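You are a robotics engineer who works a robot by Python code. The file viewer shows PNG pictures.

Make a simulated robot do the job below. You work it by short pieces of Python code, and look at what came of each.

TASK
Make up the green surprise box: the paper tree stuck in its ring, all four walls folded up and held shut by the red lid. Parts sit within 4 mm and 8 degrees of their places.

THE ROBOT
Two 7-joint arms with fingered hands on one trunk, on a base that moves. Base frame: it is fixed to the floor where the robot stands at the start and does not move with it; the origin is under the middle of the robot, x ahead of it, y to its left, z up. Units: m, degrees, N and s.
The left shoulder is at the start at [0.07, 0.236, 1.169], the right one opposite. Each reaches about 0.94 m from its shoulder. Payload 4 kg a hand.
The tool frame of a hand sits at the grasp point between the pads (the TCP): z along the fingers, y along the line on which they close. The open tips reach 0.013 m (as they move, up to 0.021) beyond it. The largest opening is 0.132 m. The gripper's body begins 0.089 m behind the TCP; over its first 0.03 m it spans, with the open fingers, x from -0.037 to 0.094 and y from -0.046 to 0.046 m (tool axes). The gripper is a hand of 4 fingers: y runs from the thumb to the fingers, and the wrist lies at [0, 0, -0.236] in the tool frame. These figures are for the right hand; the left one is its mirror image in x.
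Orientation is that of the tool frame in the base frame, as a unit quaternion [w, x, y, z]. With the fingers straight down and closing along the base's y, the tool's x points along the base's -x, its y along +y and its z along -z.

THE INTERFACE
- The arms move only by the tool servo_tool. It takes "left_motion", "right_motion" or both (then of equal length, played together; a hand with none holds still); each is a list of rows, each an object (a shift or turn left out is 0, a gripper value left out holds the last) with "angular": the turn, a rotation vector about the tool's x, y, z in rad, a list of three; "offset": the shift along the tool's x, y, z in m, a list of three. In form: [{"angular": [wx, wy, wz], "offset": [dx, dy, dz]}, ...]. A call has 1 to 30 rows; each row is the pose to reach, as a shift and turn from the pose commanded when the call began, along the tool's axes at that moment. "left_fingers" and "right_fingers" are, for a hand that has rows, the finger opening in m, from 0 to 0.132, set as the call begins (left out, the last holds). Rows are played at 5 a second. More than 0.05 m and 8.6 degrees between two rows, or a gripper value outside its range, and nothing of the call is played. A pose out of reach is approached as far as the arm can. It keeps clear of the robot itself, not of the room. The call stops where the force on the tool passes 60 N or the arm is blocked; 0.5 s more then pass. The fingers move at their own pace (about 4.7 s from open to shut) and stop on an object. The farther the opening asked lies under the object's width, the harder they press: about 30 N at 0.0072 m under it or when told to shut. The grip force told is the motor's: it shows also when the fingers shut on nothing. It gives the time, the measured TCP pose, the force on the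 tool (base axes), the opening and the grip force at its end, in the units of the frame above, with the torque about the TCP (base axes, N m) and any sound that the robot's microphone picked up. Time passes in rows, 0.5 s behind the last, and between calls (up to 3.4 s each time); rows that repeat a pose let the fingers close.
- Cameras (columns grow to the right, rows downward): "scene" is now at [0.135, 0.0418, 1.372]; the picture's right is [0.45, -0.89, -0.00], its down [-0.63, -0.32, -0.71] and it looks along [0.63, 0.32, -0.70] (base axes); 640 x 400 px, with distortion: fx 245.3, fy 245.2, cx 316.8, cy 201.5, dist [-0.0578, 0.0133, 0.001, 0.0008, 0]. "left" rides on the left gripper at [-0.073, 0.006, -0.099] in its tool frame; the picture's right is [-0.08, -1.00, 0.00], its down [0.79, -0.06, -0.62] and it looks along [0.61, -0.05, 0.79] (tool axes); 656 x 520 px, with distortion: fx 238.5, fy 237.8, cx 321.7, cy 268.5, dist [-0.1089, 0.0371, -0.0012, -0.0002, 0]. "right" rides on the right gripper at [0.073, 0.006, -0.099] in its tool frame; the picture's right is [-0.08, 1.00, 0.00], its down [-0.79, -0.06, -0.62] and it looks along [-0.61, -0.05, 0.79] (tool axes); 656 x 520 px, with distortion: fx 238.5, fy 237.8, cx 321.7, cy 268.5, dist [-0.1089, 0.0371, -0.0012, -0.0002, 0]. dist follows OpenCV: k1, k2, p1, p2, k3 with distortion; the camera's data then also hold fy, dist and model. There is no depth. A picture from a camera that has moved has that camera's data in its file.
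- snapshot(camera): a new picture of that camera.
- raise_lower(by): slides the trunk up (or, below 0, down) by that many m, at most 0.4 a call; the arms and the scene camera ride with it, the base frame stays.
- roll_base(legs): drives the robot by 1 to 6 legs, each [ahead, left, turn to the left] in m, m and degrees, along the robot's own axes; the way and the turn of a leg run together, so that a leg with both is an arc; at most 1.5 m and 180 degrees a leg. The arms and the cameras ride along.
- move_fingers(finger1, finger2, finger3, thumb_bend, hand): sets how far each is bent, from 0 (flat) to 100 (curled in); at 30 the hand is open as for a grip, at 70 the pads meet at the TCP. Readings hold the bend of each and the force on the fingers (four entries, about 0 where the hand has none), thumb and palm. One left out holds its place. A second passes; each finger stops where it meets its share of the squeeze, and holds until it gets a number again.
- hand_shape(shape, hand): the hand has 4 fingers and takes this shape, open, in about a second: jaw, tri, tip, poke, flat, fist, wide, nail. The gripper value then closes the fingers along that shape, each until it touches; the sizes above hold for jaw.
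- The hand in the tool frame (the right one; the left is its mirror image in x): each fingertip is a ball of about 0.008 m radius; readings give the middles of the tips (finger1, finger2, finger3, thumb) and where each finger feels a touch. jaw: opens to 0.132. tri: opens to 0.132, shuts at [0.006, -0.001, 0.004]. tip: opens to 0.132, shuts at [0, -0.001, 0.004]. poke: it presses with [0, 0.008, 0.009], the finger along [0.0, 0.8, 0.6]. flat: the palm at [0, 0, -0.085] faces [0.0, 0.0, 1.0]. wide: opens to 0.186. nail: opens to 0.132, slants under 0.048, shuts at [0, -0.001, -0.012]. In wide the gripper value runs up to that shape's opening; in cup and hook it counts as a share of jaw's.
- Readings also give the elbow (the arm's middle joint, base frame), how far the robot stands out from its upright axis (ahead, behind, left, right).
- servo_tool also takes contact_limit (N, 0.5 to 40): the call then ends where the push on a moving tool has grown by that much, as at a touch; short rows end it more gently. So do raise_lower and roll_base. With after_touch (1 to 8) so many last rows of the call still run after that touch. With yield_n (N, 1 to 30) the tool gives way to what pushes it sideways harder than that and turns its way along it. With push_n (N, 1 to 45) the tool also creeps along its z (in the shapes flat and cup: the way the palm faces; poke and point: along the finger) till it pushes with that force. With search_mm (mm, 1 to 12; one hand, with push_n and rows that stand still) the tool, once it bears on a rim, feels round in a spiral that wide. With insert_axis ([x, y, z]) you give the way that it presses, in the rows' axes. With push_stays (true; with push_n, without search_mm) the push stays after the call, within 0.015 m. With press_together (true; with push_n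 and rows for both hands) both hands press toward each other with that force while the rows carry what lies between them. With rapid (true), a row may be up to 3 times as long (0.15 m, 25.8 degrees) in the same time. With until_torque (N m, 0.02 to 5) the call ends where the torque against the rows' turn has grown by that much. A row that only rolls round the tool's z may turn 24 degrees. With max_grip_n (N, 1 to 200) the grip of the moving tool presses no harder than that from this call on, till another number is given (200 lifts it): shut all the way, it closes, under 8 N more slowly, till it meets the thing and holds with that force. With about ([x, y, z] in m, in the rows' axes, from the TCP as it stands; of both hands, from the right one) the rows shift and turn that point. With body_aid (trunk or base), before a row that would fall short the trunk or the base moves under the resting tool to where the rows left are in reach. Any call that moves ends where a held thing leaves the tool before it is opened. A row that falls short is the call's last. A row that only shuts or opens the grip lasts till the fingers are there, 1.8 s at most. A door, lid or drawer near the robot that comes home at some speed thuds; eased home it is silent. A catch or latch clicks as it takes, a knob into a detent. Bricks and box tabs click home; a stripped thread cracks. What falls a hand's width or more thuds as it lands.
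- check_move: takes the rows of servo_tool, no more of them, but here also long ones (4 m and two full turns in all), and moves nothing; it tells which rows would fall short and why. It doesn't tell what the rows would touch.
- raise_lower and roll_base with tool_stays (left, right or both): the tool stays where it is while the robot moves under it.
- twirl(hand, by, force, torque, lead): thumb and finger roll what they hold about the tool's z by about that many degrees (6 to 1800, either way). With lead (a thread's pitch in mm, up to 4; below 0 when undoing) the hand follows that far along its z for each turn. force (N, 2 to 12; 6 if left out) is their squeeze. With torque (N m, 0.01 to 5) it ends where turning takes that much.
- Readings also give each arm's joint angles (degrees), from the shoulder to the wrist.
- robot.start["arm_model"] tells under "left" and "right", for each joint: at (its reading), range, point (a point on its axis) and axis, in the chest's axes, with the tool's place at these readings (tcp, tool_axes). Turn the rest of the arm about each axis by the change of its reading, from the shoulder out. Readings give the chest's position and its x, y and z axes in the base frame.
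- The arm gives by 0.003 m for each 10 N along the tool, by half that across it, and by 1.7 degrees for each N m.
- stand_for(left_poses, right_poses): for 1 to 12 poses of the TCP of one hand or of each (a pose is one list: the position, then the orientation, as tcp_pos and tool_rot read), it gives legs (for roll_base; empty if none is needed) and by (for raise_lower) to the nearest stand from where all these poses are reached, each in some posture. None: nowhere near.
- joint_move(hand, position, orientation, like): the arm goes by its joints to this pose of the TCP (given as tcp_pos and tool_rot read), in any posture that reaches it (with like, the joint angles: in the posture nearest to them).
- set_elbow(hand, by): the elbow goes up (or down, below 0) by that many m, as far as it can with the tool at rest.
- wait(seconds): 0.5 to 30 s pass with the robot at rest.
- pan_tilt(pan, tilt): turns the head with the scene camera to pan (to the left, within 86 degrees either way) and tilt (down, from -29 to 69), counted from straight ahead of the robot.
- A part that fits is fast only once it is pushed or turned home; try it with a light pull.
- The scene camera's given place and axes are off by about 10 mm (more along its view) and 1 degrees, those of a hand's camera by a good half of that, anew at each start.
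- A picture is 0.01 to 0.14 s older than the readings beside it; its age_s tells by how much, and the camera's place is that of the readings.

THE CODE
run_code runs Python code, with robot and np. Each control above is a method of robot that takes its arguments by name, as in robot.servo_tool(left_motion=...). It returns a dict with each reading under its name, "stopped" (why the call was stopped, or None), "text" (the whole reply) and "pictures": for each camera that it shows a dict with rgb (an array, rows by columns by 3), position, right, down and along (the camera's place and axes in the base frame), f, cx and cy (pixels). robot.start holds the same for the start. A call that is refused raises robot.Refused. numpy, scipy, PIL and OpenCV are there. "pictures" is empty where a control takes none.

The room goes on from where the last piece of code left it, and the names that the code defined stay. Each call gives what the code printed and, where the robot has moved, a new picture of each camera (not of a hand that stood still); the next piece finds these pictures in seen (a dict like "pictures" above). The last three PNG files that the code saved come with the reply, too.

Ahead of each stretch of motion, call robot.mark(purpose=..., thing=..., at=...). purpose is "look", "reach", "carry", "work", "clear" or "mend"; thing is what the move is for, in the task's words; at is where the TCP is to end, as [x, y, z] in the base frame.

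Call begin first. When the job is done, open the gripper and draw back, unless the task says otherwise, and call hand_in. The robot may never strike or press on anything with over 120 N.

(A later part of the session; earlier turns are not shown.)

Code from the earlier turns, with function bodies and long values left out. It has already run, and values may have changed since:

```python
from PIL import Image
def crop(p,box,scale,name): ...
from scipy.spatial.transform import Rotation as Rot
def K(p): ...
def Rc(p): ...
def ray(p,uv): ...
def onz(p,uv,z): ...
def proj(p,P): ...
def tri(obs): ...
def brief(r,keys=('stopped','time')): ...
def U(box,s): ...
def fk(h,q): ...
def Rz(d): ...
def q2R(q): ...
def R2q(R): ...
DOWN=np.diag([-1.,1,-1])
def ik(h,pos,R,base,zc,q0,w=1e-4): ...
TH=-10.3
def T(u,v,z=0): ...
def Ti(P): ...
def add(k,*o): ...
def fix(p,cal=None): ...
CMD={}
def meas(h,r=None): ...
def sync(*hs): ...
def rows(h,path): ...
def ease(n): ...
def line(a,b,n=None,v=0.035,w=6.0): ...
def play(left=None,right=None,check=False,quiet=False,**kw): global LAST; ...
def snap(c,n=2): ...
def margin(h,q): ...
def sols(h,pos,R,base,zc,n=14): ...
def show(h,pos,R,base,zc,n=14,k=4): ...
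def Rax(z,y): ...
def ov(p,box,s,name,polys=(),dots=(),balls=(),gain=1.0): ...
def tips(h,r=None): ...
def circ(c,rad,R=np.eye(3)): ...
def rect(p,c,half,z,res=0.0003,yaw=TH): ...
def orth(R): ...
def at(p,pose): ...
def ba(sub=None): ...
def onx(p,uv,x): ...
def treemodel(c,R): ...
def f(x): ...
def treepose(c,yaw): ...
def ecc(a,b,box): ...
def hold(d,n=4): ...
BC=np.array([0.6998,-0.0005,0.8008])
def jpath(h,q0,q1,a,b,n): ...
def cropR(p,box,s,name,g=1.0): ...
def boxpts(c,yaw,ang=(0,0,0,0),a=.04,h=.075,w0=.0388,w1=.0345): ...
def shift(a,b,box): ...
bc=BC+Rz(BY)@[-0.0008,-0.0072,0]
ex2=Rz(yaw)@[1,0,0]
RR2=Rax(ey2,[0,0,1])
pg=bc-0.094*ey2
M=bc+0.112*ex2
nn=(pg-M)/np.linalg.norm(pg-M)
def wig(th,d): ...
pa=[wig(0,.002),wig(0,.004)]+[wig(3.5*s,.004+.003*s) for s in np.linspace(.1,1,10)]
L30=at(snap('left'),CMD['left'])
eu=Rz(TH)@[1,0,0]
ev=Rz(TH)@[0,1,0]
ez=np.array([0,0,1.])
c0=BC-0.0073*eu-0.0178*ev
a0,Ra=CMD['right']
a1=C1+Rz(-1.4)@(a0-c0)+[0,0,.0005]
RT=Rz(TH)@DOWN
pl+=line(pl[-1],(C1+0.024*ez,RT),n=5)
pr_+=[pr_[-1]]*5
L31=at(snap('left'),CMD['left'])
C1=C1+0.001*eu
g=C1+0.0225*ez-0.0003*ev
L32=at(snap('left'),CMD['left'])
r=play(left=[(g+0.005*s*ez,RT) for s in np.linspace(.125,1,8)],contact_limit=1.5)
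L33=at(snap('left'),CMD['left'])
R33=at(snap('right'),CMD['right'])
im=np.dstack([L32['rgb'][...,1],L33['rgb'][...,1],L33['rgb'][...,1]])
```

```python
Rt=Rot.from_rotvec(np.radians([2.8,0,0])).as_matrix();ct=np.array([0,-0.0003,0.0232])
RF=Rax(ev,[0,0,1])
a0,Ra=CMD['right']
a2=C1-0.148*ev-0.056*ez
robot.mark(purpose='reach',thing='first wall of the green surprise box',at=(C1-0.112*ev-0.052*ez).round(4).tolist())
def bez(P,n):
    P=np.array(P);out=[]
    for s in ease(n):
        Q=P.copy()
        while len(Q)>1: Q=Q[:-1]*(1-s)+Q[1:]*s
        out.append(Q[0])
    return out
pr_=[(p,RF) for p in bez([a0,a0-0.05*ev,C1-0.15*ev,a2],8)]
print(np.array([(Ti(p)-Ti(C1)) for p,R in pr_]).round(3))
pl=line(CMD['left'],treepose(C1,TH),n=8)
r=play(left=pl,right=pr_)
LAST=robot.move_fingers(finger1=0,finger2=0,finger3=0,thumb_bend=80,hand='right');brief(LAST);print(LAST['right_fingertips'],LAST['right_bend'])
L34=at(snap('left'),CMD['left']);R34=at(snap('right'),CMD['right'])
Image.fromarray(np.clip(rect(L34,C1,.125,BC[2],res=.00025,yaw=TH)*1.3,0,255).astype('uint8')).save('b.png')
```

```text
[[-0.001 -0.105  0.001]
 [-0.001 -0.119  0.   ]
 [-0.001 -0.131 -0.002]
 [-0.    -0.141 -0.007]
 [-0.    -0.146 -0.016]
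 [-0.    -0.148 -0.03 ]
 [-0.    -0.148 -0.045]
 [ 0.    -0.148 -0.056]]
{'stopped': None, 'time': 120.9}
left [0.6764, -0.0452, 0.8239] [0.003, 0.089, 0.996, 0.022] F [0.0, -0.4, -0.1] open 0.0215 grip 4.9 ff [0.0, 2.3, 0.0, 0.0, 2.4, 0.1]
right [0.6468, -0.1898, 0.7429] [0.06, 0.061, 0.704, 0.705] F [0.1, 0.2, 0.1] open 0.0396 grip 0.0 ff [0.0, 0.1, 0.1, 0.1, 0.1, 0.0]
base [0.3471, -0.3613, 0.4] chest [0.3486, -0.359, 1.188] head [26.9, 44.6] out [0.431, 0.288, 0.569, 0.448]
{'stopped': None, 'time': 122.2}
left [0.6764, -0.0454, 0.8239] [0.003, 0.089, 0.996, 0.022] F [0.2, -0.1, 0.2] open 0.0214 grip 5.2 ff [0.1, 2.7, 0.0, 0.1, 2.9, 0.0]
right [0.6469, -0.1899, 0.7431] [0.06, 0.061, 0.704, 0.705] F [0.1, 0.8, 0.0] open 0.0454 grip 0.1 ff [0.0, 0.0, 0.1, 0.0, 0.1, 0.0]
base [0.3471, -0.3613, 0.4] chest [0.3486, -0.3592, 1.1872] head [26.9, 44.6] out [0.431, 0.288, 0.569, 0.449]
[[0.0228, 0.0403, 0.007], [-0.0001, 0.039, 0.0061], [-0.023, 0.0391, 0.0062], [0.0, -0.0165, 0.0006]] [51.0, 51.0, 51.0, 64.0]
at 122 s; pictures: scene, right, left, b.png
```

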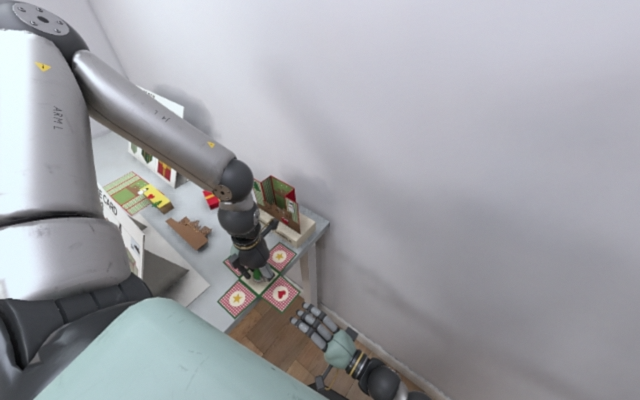

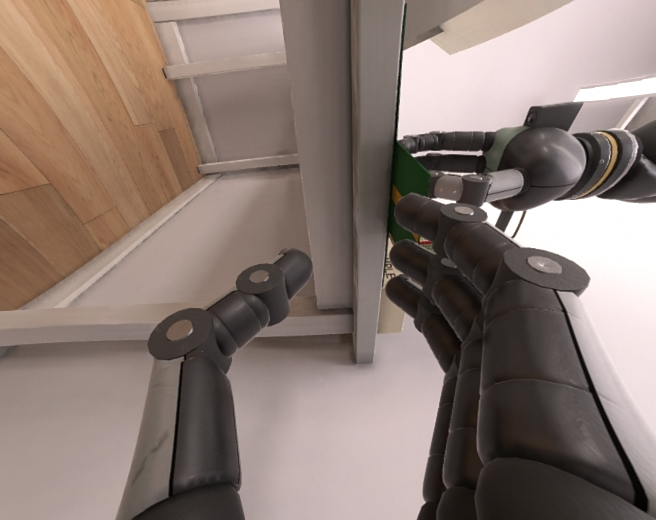

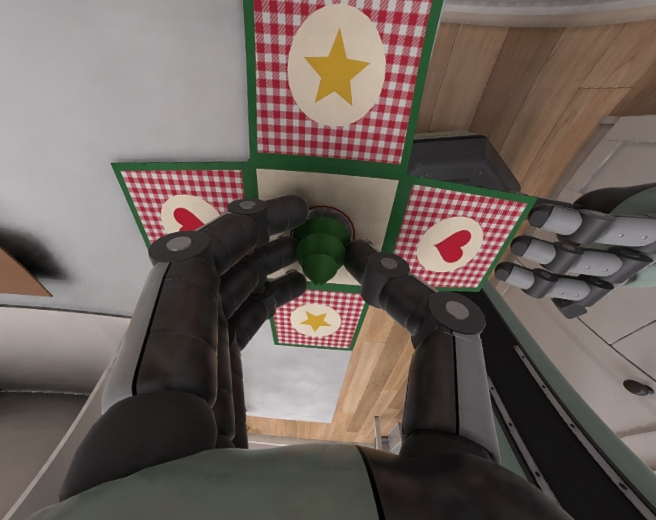

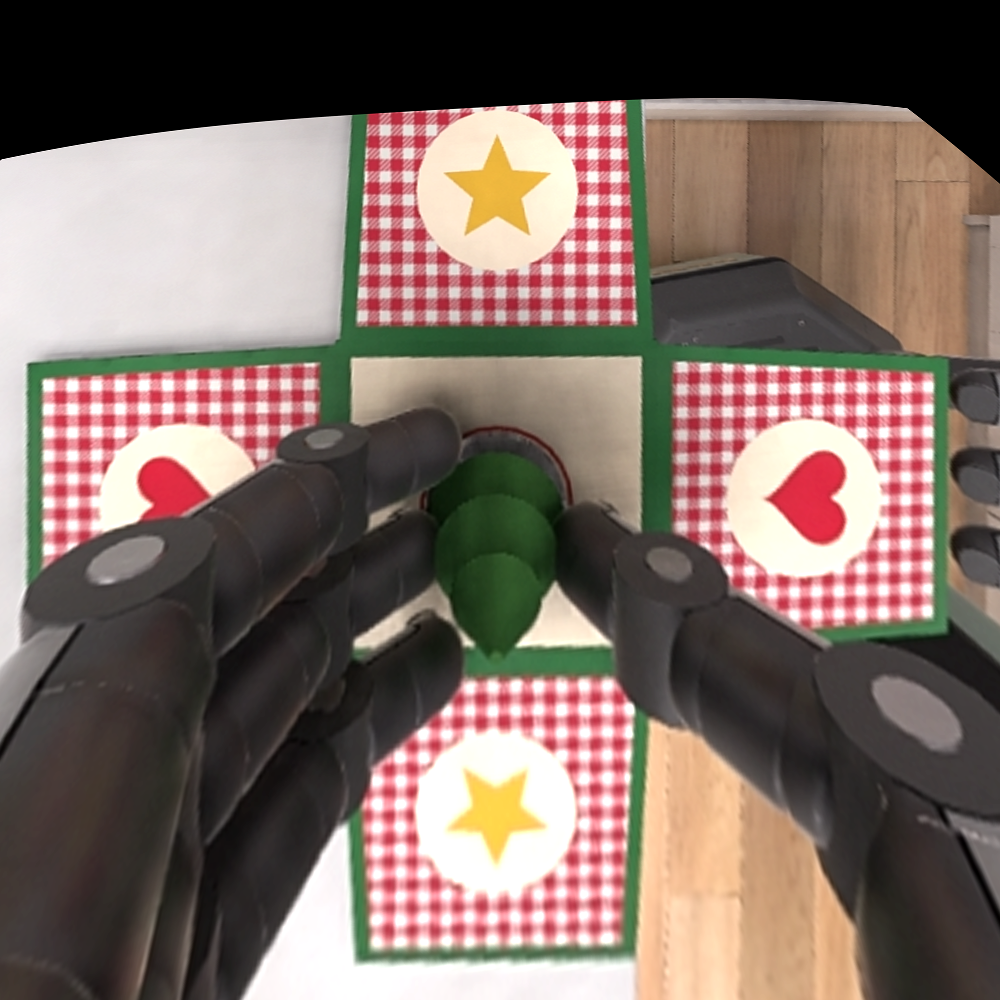

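```python
LAST=robot.hand_shape(shape='flat',hand='right');brief(LAST);print(LAST['right_fingertips'],LAST['right_bend'])
R35=at(snap('right'),CMD['right']);L35=at(snap('left'),CMD['left'])
ov(L35,(380,130,656,380),4,'a.png',balls=[(CMD['right'][0]+RF@np.array(c),rr) for c,rr in zip(LAST['right_fingertips'],(.008,.008,.008,.0094))],polys=boxpts(C1,TH),gain=1.3)
```

```text
{'stopped': None, 'time': 123.1}
left [0.6764, -0.0453, 0.8239] [0.003, 0.089, 0.996, 0.022] F [-0.1, 0.4, -0.5] open 0.0212 grip 4.9 ff [0.1, 2.8, 0.0, 0.1, 2.8, 0.0]
right [0.6469, -0.1899, 0.7432] [0.06, 0.061, 0.704, 0.705] F [0.3, 0.6, 0.4] open 0.1262 grip 0.1 ff [0.1, 0.1, 0.1, 0.0, 0.0, 0.0]
base [0.3471, -0.3613, 0.4] chest [0.3486, -0.3592, 1.1872] head [26.9, 44.6] out [0.431, 0.288, 0.569, 0.449]
[[0.0228, 0.012, 0.0139], [0.0, 0.0335, 0.0155], [-0.0232, 0.0117, 0.0152], [0.0002, 0.024, 0.0]] [63.0, 51.0, 62.0, 22.0]
at 123 s; pictures: scene, right, a.png
```

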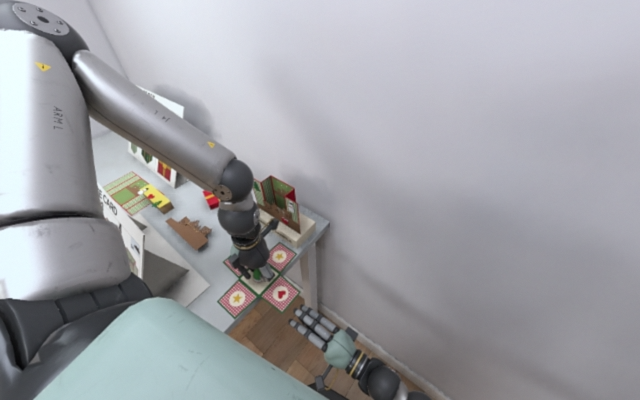

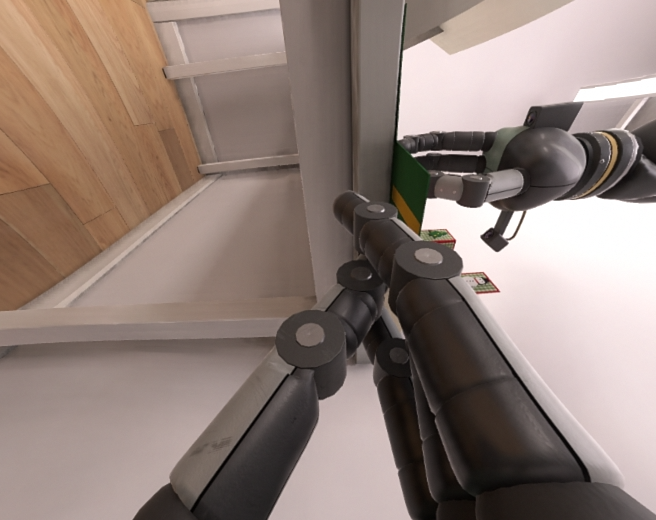

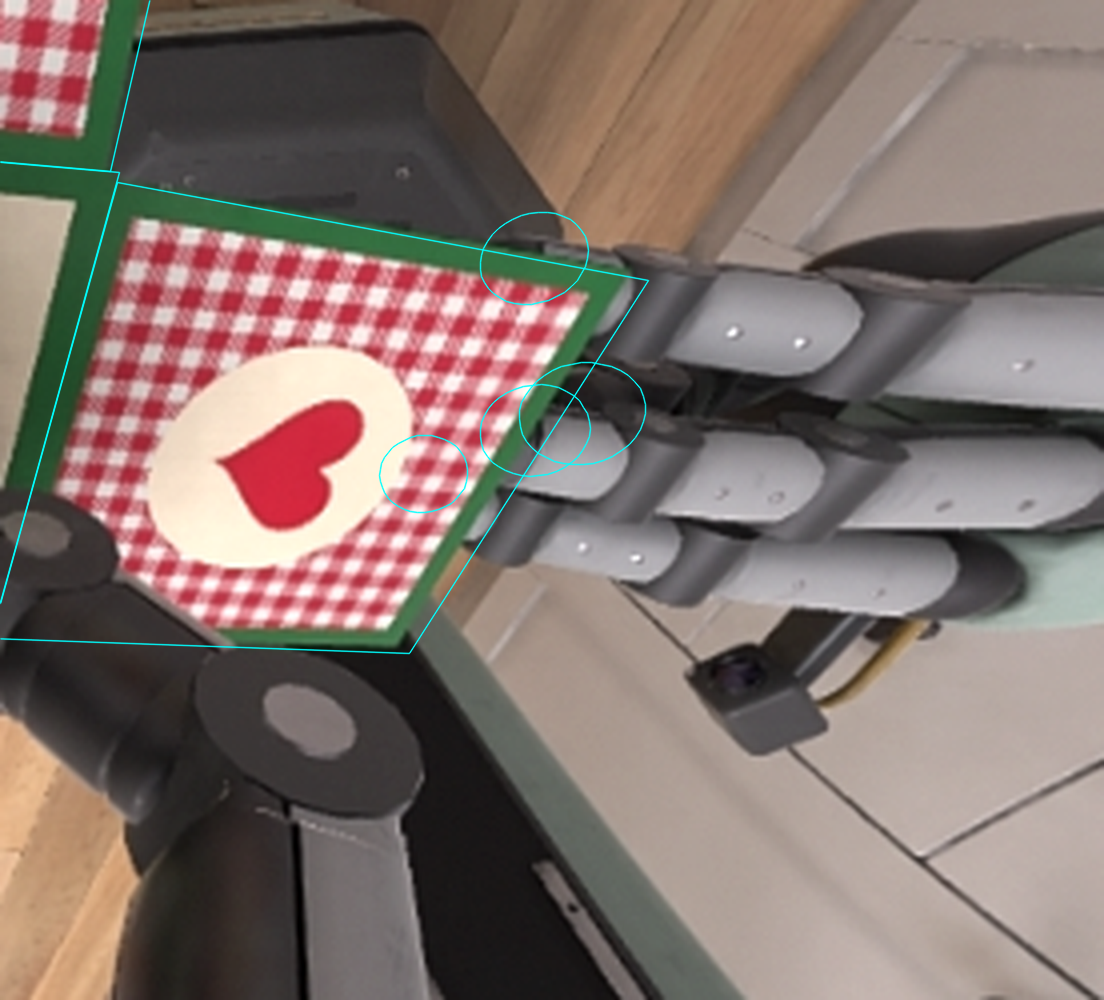

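```python
F2=np.array([0,0.0335,0.0155])
def foldpose(th,rho=0.06,gap=0.0,c=None):
    H=(C1 if c is None else c)-0.0392*ev;t=np.radians(th)
    cen=H+rho*(-ev*np.cos(t)+ez*np.sin(t))+(.0087+gap)*(-ev*np.sin(t)-ez*np.cos(t))
    return cen-RF@F2,RF
robot.mark(purpose='work',thing='first wall of the green surprise box',at=foldpose(67)[0].round(4).tolist())
dn=treepose(C1-0.0012*ez,TH)
pr_=line(CMD['right'],foldpose(-6),n=3)
r=play(left=line(CMD['left'],dn,n=3),right=pr_);print(r['right_fingertips'])
if np.linalg.norm(np.array(r['right_fingertips'][1])-F2)<.003:
    pr_=[foldpose(-6+73*s) for s in ease(14)]
    r=play(right=pr_);print(r['right_fingertips'])
    L36=at(snap('left'),CMD['left']);R36=at(snap('right'),CMD['right'])
    ov(L36,(80,60,656,400),2.4,'a.png',polys=boxpts(C1,TH,(0,0,0,67)),gain=1.3)
    ov(R36,(150,0,500,400),3,'b.png',polys=boxpts(C1,TH,(0,0,0,67)),gain=1.1)
```

```text
{'stopped': None, 'time': 124.2}
left [0.6765, -0.0452, 0.8231] [0.003, 0.089, 0.996, 0.022] F [-0.8, 0.1, -0.6] open 0.0212 grip 5.6 ff [0.0, 2.8, 0.0, 0.0, 2.9, 0.0]
right [0.6523, -0.1548, 0.7511] [0.06, 0.061, 0.704, 0.705] F [-0.3, 0.8, 0.4] open 0.1262 grip 0.1 ff [0.0, 0.0, 0.0, 0.0, 0.0, 0.0]
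base [0.3471, -0.3613, 0.4] chest [0.3486, -0.359, 1.1872] head [26.9, 44.6] out [0.431, 0.288, 0.569, 0.42]
[[0.0235, 0.0086, 0.0134], [0.0001, 0.0305, 0.0167], [-0.0238, 0.0094, 0.0143], [-0.0001, 0.0184, -0.0006]]
at 124 s; pictures: scene, right
```

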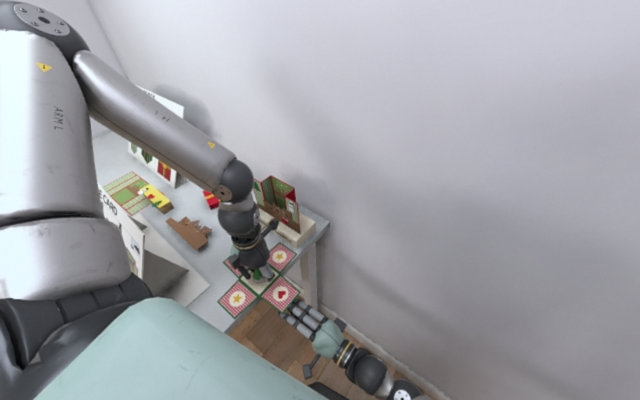

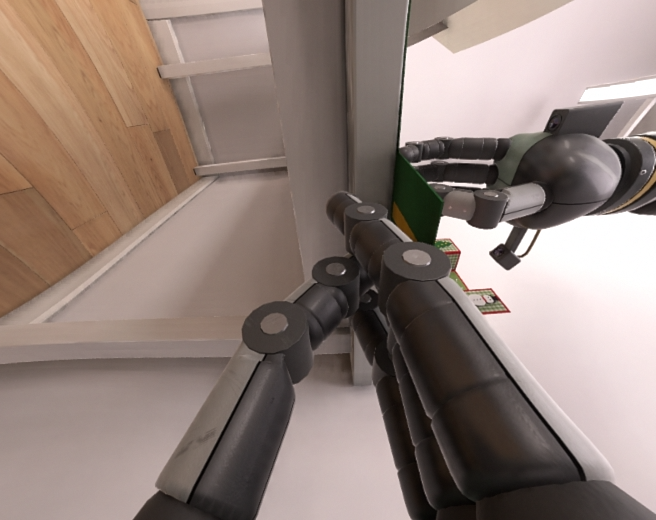

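```python
LAST=robot.wait(seconds=1.5);print(LAST['right_fingertips'],LAST['right_bend'],LAST['left_mean force'])
```

```text
[[0.0235, 0.0086, 0.0134], [-0.0001, 0.0307, 0.016], [-0.0238, 0.0094, 0.0143], [-0.0002, 0.0196, -0.0027]] [64.0, 52.0, 65.0, 87.0] [0.1, -0.39, 1.12]
at 126 s; pictures: scene
```

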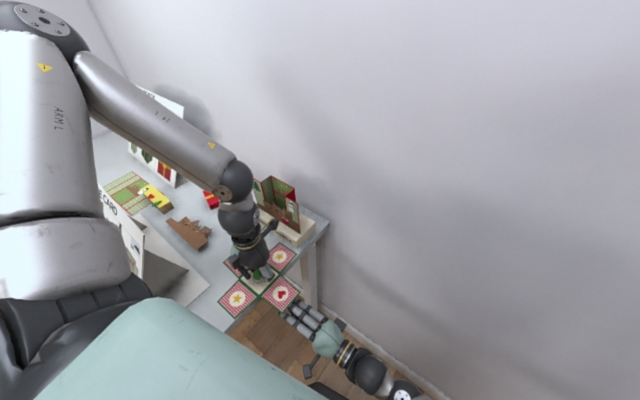

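```python
F2=np.array([0,0.0306,0.0163])
robot.mark(purpose='work',thing='first wall of the green surprise box',at=foldpose(67)[0].round(4).tolist())
pr_=[foldpose(-8+75*s) for s in ease(14)]
r=play(right=pr_);print(r['right_fingertips'])
L36=at(snap('left'),CMD['left']);R36=at(snap('right'),CMD['right'])
ov(L36,(80,60,656,400),2.4,'a.png',polys=boxpts(C1,TH,(0,0,0,67)),gain=1.3)
ov(R36,(150,0,500,400),3,'b.png',polys=boxpts(C1,TH,(0,0,0,67)),gain=1.1)
```

```text
{'stopped': None, 'time': 129.0}
left [0.6765, -0.0449, 0.8226] [0.003, 0.089, 0.996, 0.022] F [-0.2, -0.9, 1.5] open 0.0213 grip 4.8 ff [0.0, 3.0, 0.0, 0.1, 3.3, 0.0]
right [0.6573, -0.1278, 0.8201] [0.06, 0.061, 0.704, 0.705] F [-0.5, 1.1, 0.1] open 0.1262 grip 0.1 ff [0.0, 0.1, 0.1, 0.0, 0.0, 0.1]
base [0.3471, -0.3613, 0.4] chest [0.3486, -0.3591, 1.1871] head [26.9, 44.6] out [0.431, 0.288, 0.569, 0.408]
[[0.0235, 0.0086, 0.0134], [0.0008, 0.0313, 0.0159], [-0.0238, 0.0094, 0.0143], [-0.0006, 0.0226, -0.0032]]
at 129 s; pictures: scene, right, a.png, b.png
```

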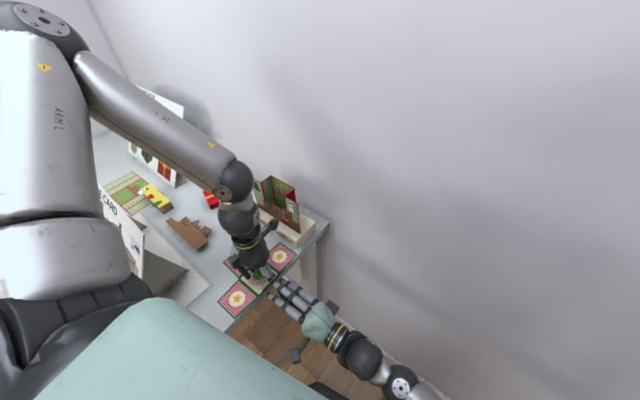

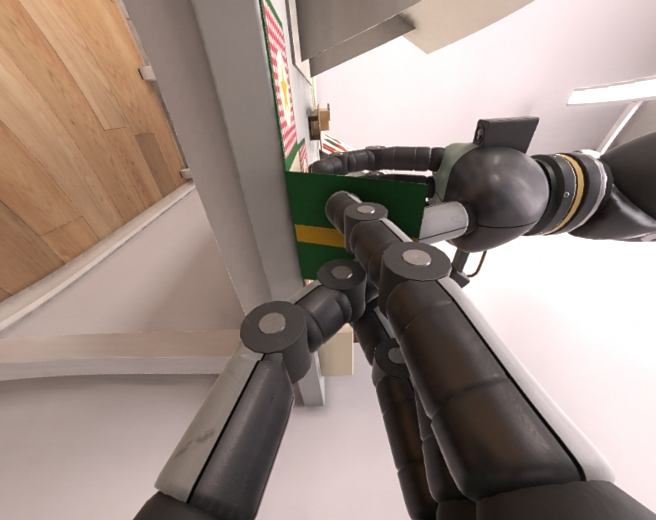

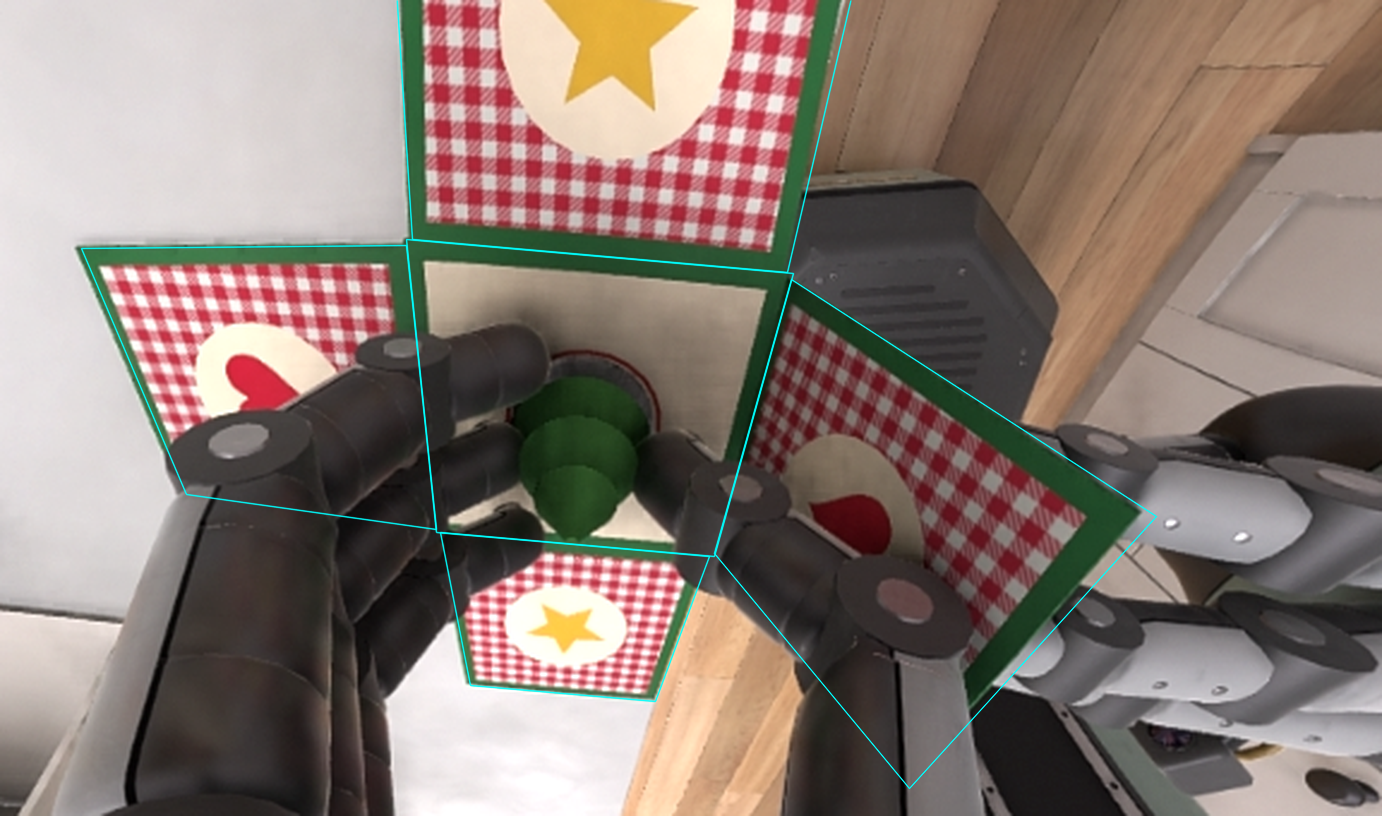

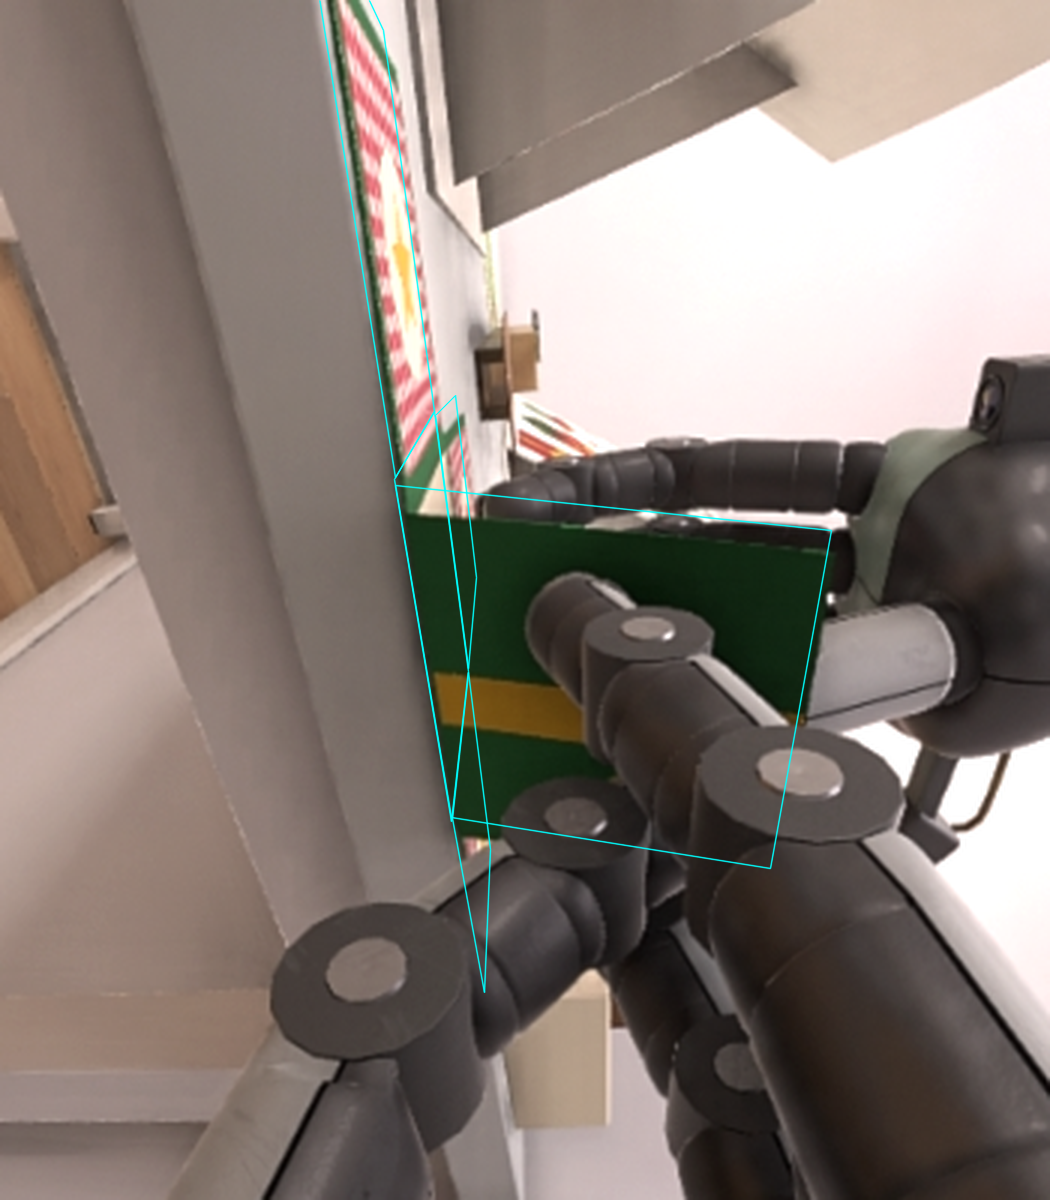

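```python
robot.mark(purpose='clear',thing='first wall of the green surprise box',at=foldpose(-14)[0].round(4).tolist())
r=play(right=[foldpose(67-81*s) for s in ease(9)]);print(r['right_fingertips'])
L37=at(snap('left'),CMD['left']);R37=at(snap('right'),CMD['right'])
ov(L37,(80,60,656,400),2.4,'a.png',polys=[boxpts(C1,TH,(0,0,0,a))[4] for a in (0,15,30,45,60)],gain=1.3)
```

```text
{'stopped': None, 'time': 131.3}
left [0.6765, -0.045, 0.8226] [0.003, 0.089, 0.996, 0.022] F [-0.7, 0.3, 0.9] open 0.0213 grip 5.4 ff [0.0, 3.0, 0.0, 0.0, 3.3, 0.0]
right [0.6535, -0.1524, 0.7465] [0.06, 0.061, 0.704, 0.705] F [-0.6, -0.2, 0.1] open 0.1262 grip 0.0 ff [0.1, 0.1, 0.0, 0.0, 0.1, 0.0]
base [0.3471, -0.3613, 0.4] chest [0.3486, -0.3591, 1.1871] head [26.9, 44.6] out [0.431, 0.288, 0.569, 0.418]
[[0.0235, 0.0086, 0.0134], [-0.0005, 0.0307, 0.0144], [-0.0238, 0.0094, 0.0143], [0.0004, 0.0229, -0.0049]]
at 131 s; pictures: scene, right, a.png
```

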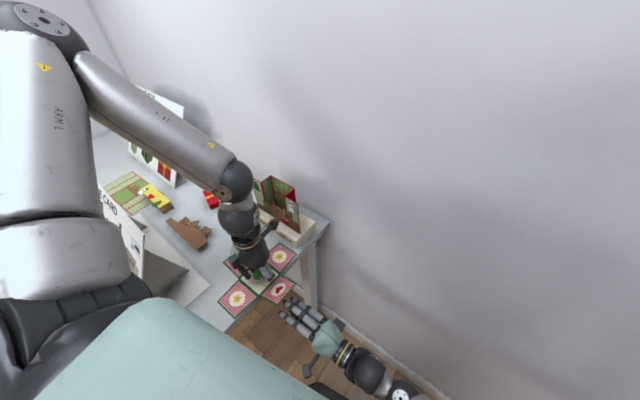

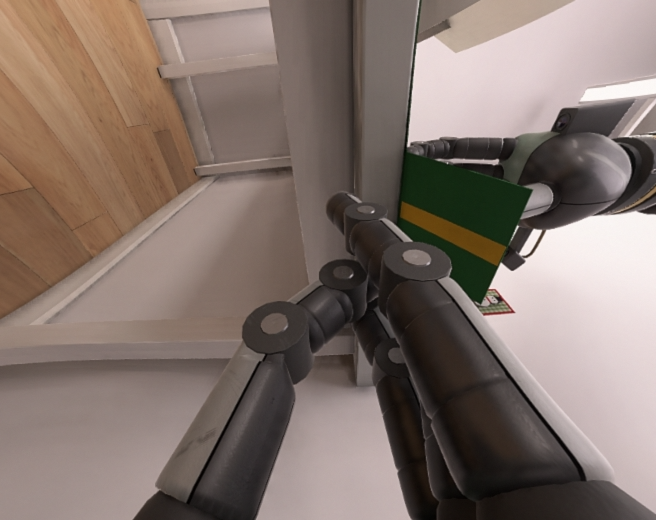

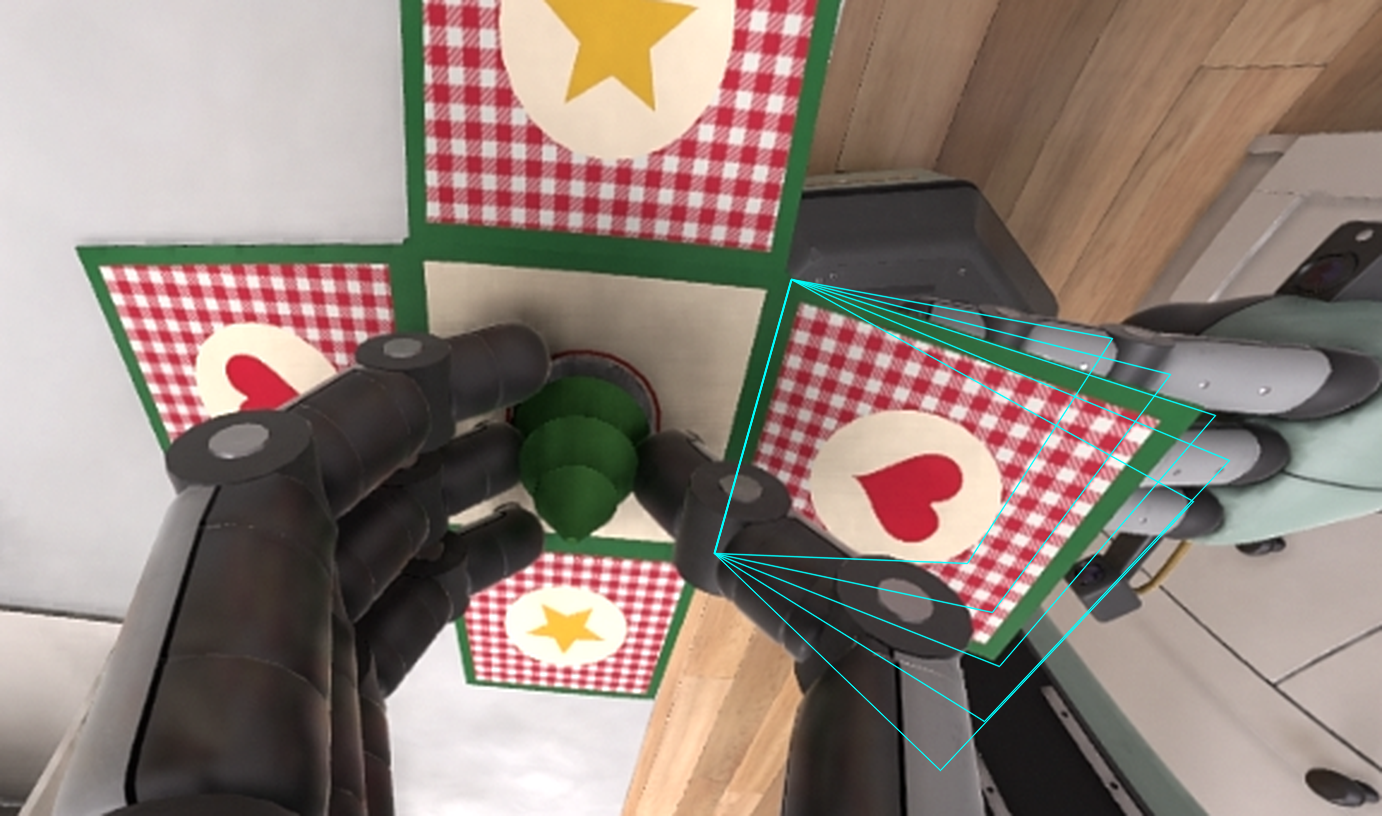

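```python
def wallangle(p,c,yaw,i,uv,corner):
    ths=np.arange(-10,140,.25);q=fix(p)
    P=np.array([boxpts(c,yaw,[t]*4)[1+i][corner] for t in ths]);e=np.linalg.norm(proj(q,P)-np.array(uv),axis=1)
    return ths[e.argmin()],e.min().round(1)
u24=U((80,60),2.4)
print(wallangle(L36,C1,TH,3,u24(1139,511),1),wallangle(L37,C1,TH,3,u24(1201,411),1))
def turn(y0,y1):
    n=int(np.ceil(abs(y1-y0)/6.2));pa=[treepose(C1+0.001*ez,y0),treepose(C1+0.003*ez,y0)]
    pa+=[treepose(C1+0.003*ez,y0+(y1-y0)*s) for s in ease(n)]
    pa+=[treepose(C1+0.0008*ez,y1),treepose(C1-0.0012*ez,y1)]
    return pa
robot.mark(purpose='work',thing='green surprise box',at=treepose(C1,TH+90)[0].round(4).tolist())
pa=turn(TH,TH+90)
c=play(left=pa,check=True)
if 'short' not in c['text']:
    r=play(left=pa);print(r['left_joint angles'],r['right_fingertips'])
    L38=at(snap('left'),CMD['left']);R38=at(snap('right'),CMD['right'])
    ov(L38,(0,60,656,400),2.2,'a.png',polys=boxpts(C1,TH+90,(0,0,0,30)),gain=1.3)
```

```text
(np.float64(69.25), np.float64(3.9)) (np.float64(26.75), np.float64(3.3))
check: every row is in reach
left fingertips at the last pose, as now bent (base frame): [[0.665, -0.019, 0.819], [0.657, -0.041, 0.818], [0.657, -0.064, 0.819], [0.696, -0.048, 0.818]]
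{'stopped': None, 'time': 135.6}
left [0.6766, -0.0441, 0.8233] [-0.017, -0.643, 0.766, 0.019] F [0.1, -0.7, 0.9] open 0.0216 grip 5.7 ff [0.1, 2.9, 0.0, 0.0, 3.1, 0.0]
right [0.6535, -0.1526, 0.7464] [0.06, 0.061, 0.704, 0.705] F [0.7, -0.1, 0.5] open 0.1262 grip 0.1 ff [0.1, 0.0, 0.0, 0.1, 0.1, 0.0]
base [0.3471, -0.3613, 0.4] chest [0.3486, -0.359, 1.1871] head [26.9, 44.6] out [0.405, 0.288, 0.583, 0.418]
[-45.5, 128.8, 19.3, 137.9, -50.4, -1.8, -31.9] [[0.0235, 0.0086, 0.0134], [-0.0002, 0.0339, 0.0145], [-0.0238, 0.0094, 0.0143], [-0.0004, 0.0249, -0.0049]]
at 136 s; pictures: scene, left, a.png
```

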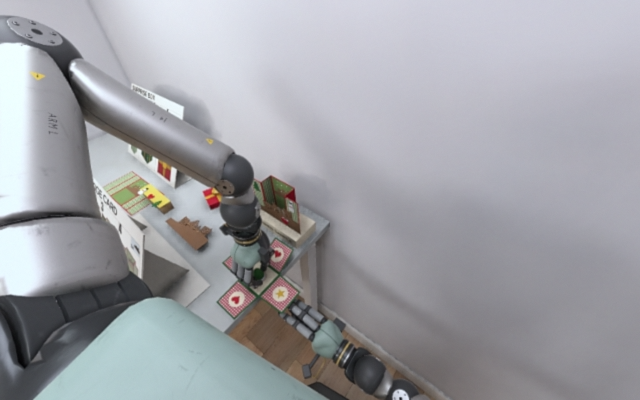

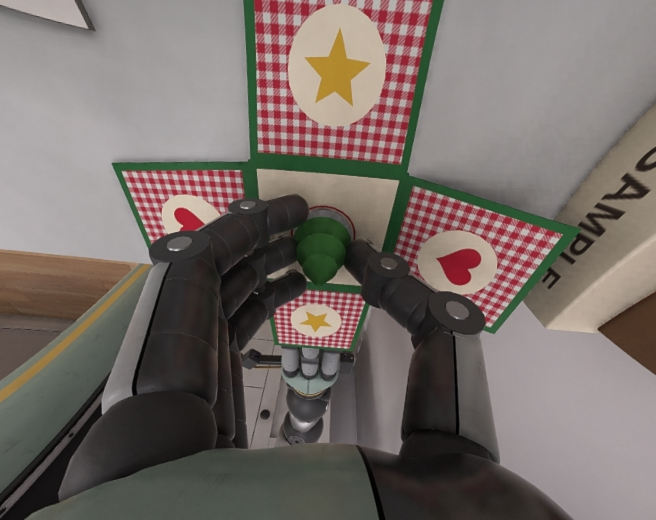

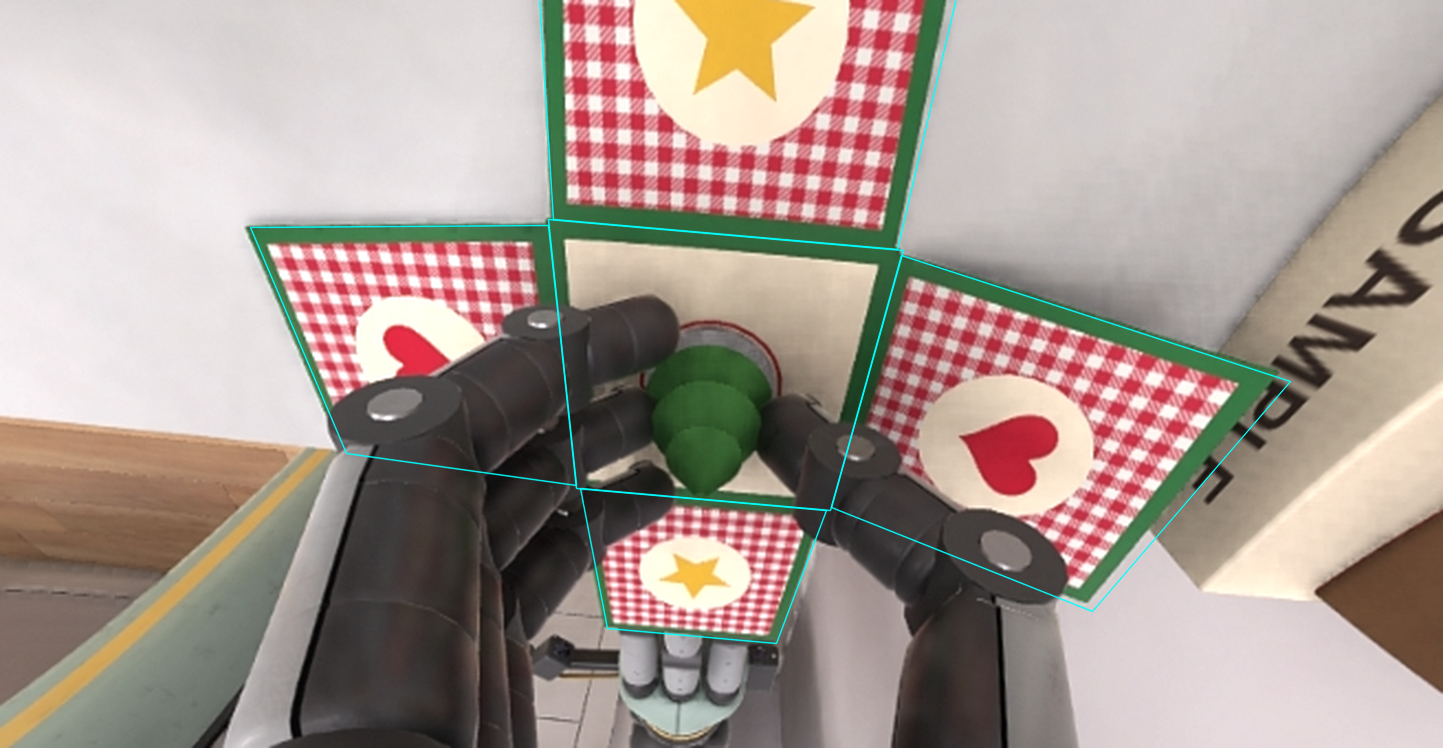

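```python
F2=np.array([0,0.033,0.015])
robot.mark(purpose='work',thing='second wall of the green surprise box',at=foldpose(91)[0].round(4).tolist())
r=play(right=[foldpose(-12+103*s) for s in ease(14)]);print(r['right_fingertips'])
L39=at(snap('left'),CMD['left']);R39=at(snap('right'),CMD['right'])
robot.mark(purpose='clear',thing='second wall of the green surprise box',at=foldpose(-14)[0].round(4).tolist())
r=play(right=[foldpose(91-105*s) for s in ease(10)]);print(r['right_fingertips'])
L40=at(snap('left'),CMD['left']);R40=at(snap('right'),CMD['right'])
ov(L39,(180,150,480,480),3,'a.png',polys=boxpts(C1,TH+90,(0,0,91,29)),gain=1.3)
ov(L40,(180,150,480,480),3,'b.png',polys=[boxpts(C1,TH+90,(0,0,a,0))[3] for a in (30,40,50,60)],gain=1.3)
```

```text
{'stopped': None, 'time': 138.9}
left [0.677, -0.0442, 0.8228] [-0.017, -0.642, 0.766, 0.019] F [-0.2, 0.6, 0.1] open 0.0216 grip 5.2 ff [0.1, 2.9, 0.0, 0.0, 3.1, 0.1]
right [0.6605, -0.104, 0.827] [0.06, 0.061, 0.704, 0.705] F [0.0, 0.1, 0.6] open 0.1262 grip 0.0 ff [0.0, 0.0, 0.3, 0.0, 0.0, 0.0]
base [0.3471, -0.3613, 0.4] chest [0.3487, -0.3588, 1.1875] head [26.9, 44.6] out [0.406, 0.288, 0.583, 0.384]
[[0.0235, 0.0086, 0.0134], [0.0003, 0.0326, 0.014], [-0.0238, 0.0094, 0.0143], [0.0006, 0.0251, -0.0066]]
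{'stopped': None, 'time': 141.4}
left [0.677, -0.0443, 0.8229] [-0.017, -0.642, 0.766, 0.019] F [-0.8, -0.7, -0.4] open 0.0216 grip 5.6 ff [0.0, 3.0, 0.1, 0.1, 3.1, 0.0]
right [0.6532, -0.1515, 0.7424] [0.06, 0.061, 0.704, 0.705] F [0.9, 0.0, 0.2] open 0.1262 grip 0.0 ff [0.0, 0.1, 0.1, 0.1, 0.0, 0.1]
base [0.3471, -0.3613, 0.4] chest [0.3486, -0.359, 1.1875] head [26.9, 44.6] out [0.406, 0.288, 0.583, 0.415]
[[0.0235, 0.0086, 0.0134], [-0.0001, 0.0336, 0.0148], [-0.0238, 0.0094, 0.0143], [0.0004, 0.023, -0.005]]
at 141 s; pictures: scene, a.png, b.png
```

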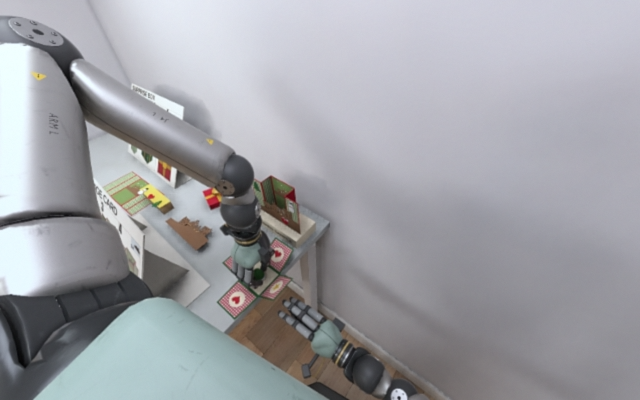

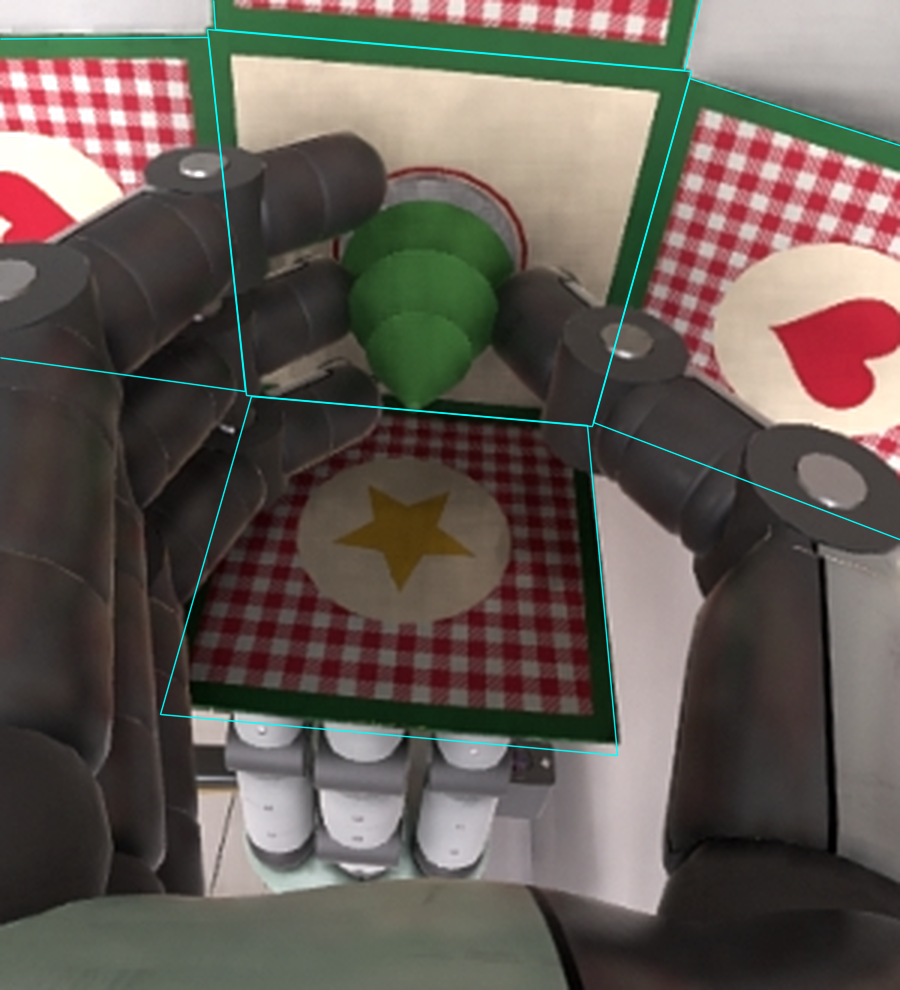

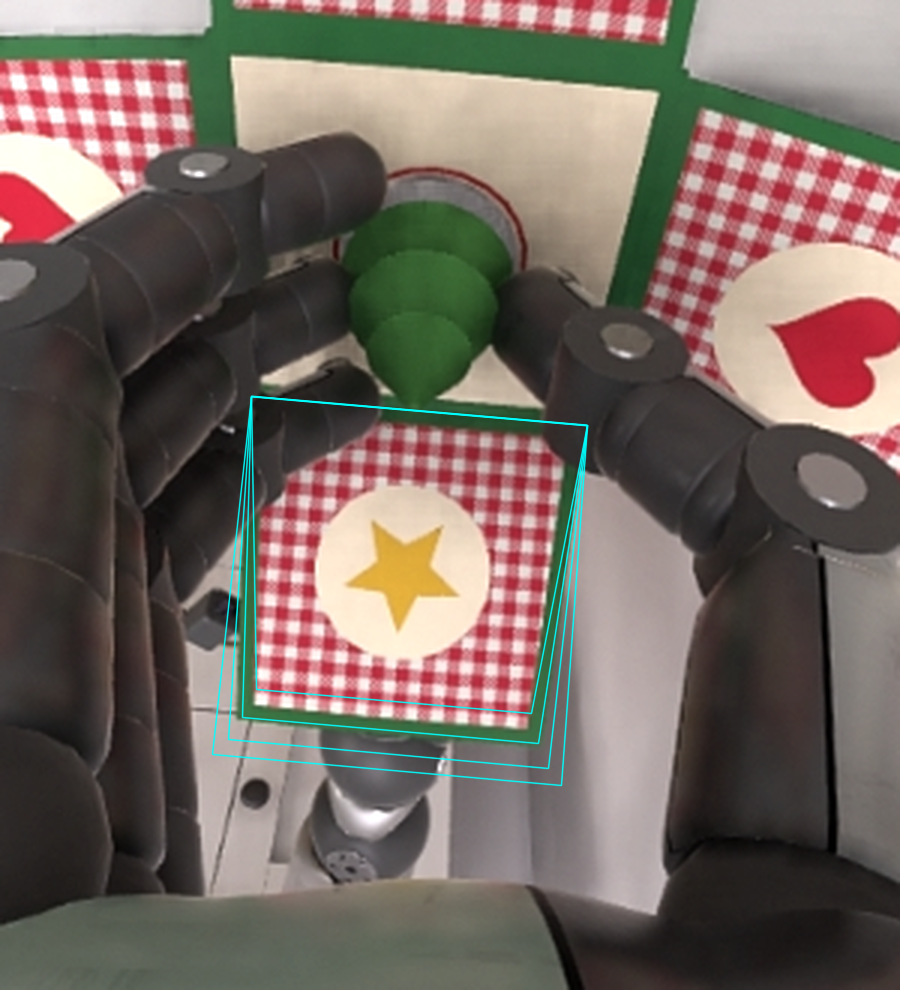

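```python
robot.mark(purpose='work',thing='green surprise box',at=treepose(C1,TH+180)[0].round(4).tolist())
pa=turn(TH+90,TH+180);pa[-1]=treepose(C1-0.0016*ez,TH+180)
c=play(left=pa,check=True)
assert 'short' not in c['text']
r=play(left=pa);print(r['left_joint angles'],r['right_fingertips'])
L41=at(snap('left'),CMD['left'])
print(shift(L40,L41,(260,20,410,160)))
ov(L41,(0,60,656,400),2.2,'a.png',polys=boxpts(C1,TH+180,(0,0,41,29)),gain=1.3)
```

```text
check: every row is in reach
left fingertips at the last pose, as now bent (base frame): [[0.651, -0.055, 0.818], [0.673, -0.063, 0.818], [0.696, -0.063, 0.818], [0.68, -0.025, 0.818]]
{'stopped': None, 'time': 145.8}
left [0.6761, -0.0429, 0.8221] [0.026, 0.996, -0.087, -0.003] F [-0.7, -0.2, 1.2] open 0.0216 grip 4.6 ff [0.0, 3.3, 0.1, 0.0, 3.1, 0.0]
right [0.6533, -0.1518, 0.7423] [0.06, 0.061, 0.704, 0.705] F [-0.5, -0.5, 0.2] open 0.1262 grip 0.1 ff [0.0, 0.0, 0.0, 0.0, 0.1, 0.0]
base [0.3471, -0.3613, 0.4] chest [0.3498, -0.3594, 1.1865] head [26.9, 44.6] out [0.396, 0.288, 0.615, 0.415]
[-43.9, 120.1, 19.6, 138.5, -53.2, -3.6, 52.9] [[0.0235, 0.0086, 0.0134], [-0.0002, 0.0319, 0.0138], [-0.0238, 0.0094, 0.0143], [-0.0002, 0.0258, -0.0051]]
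(array([-0.53, -0.13], dtype=float32), array([-0.23,  0.01]))
at 146 s; pictures: scene, left, a.png
```

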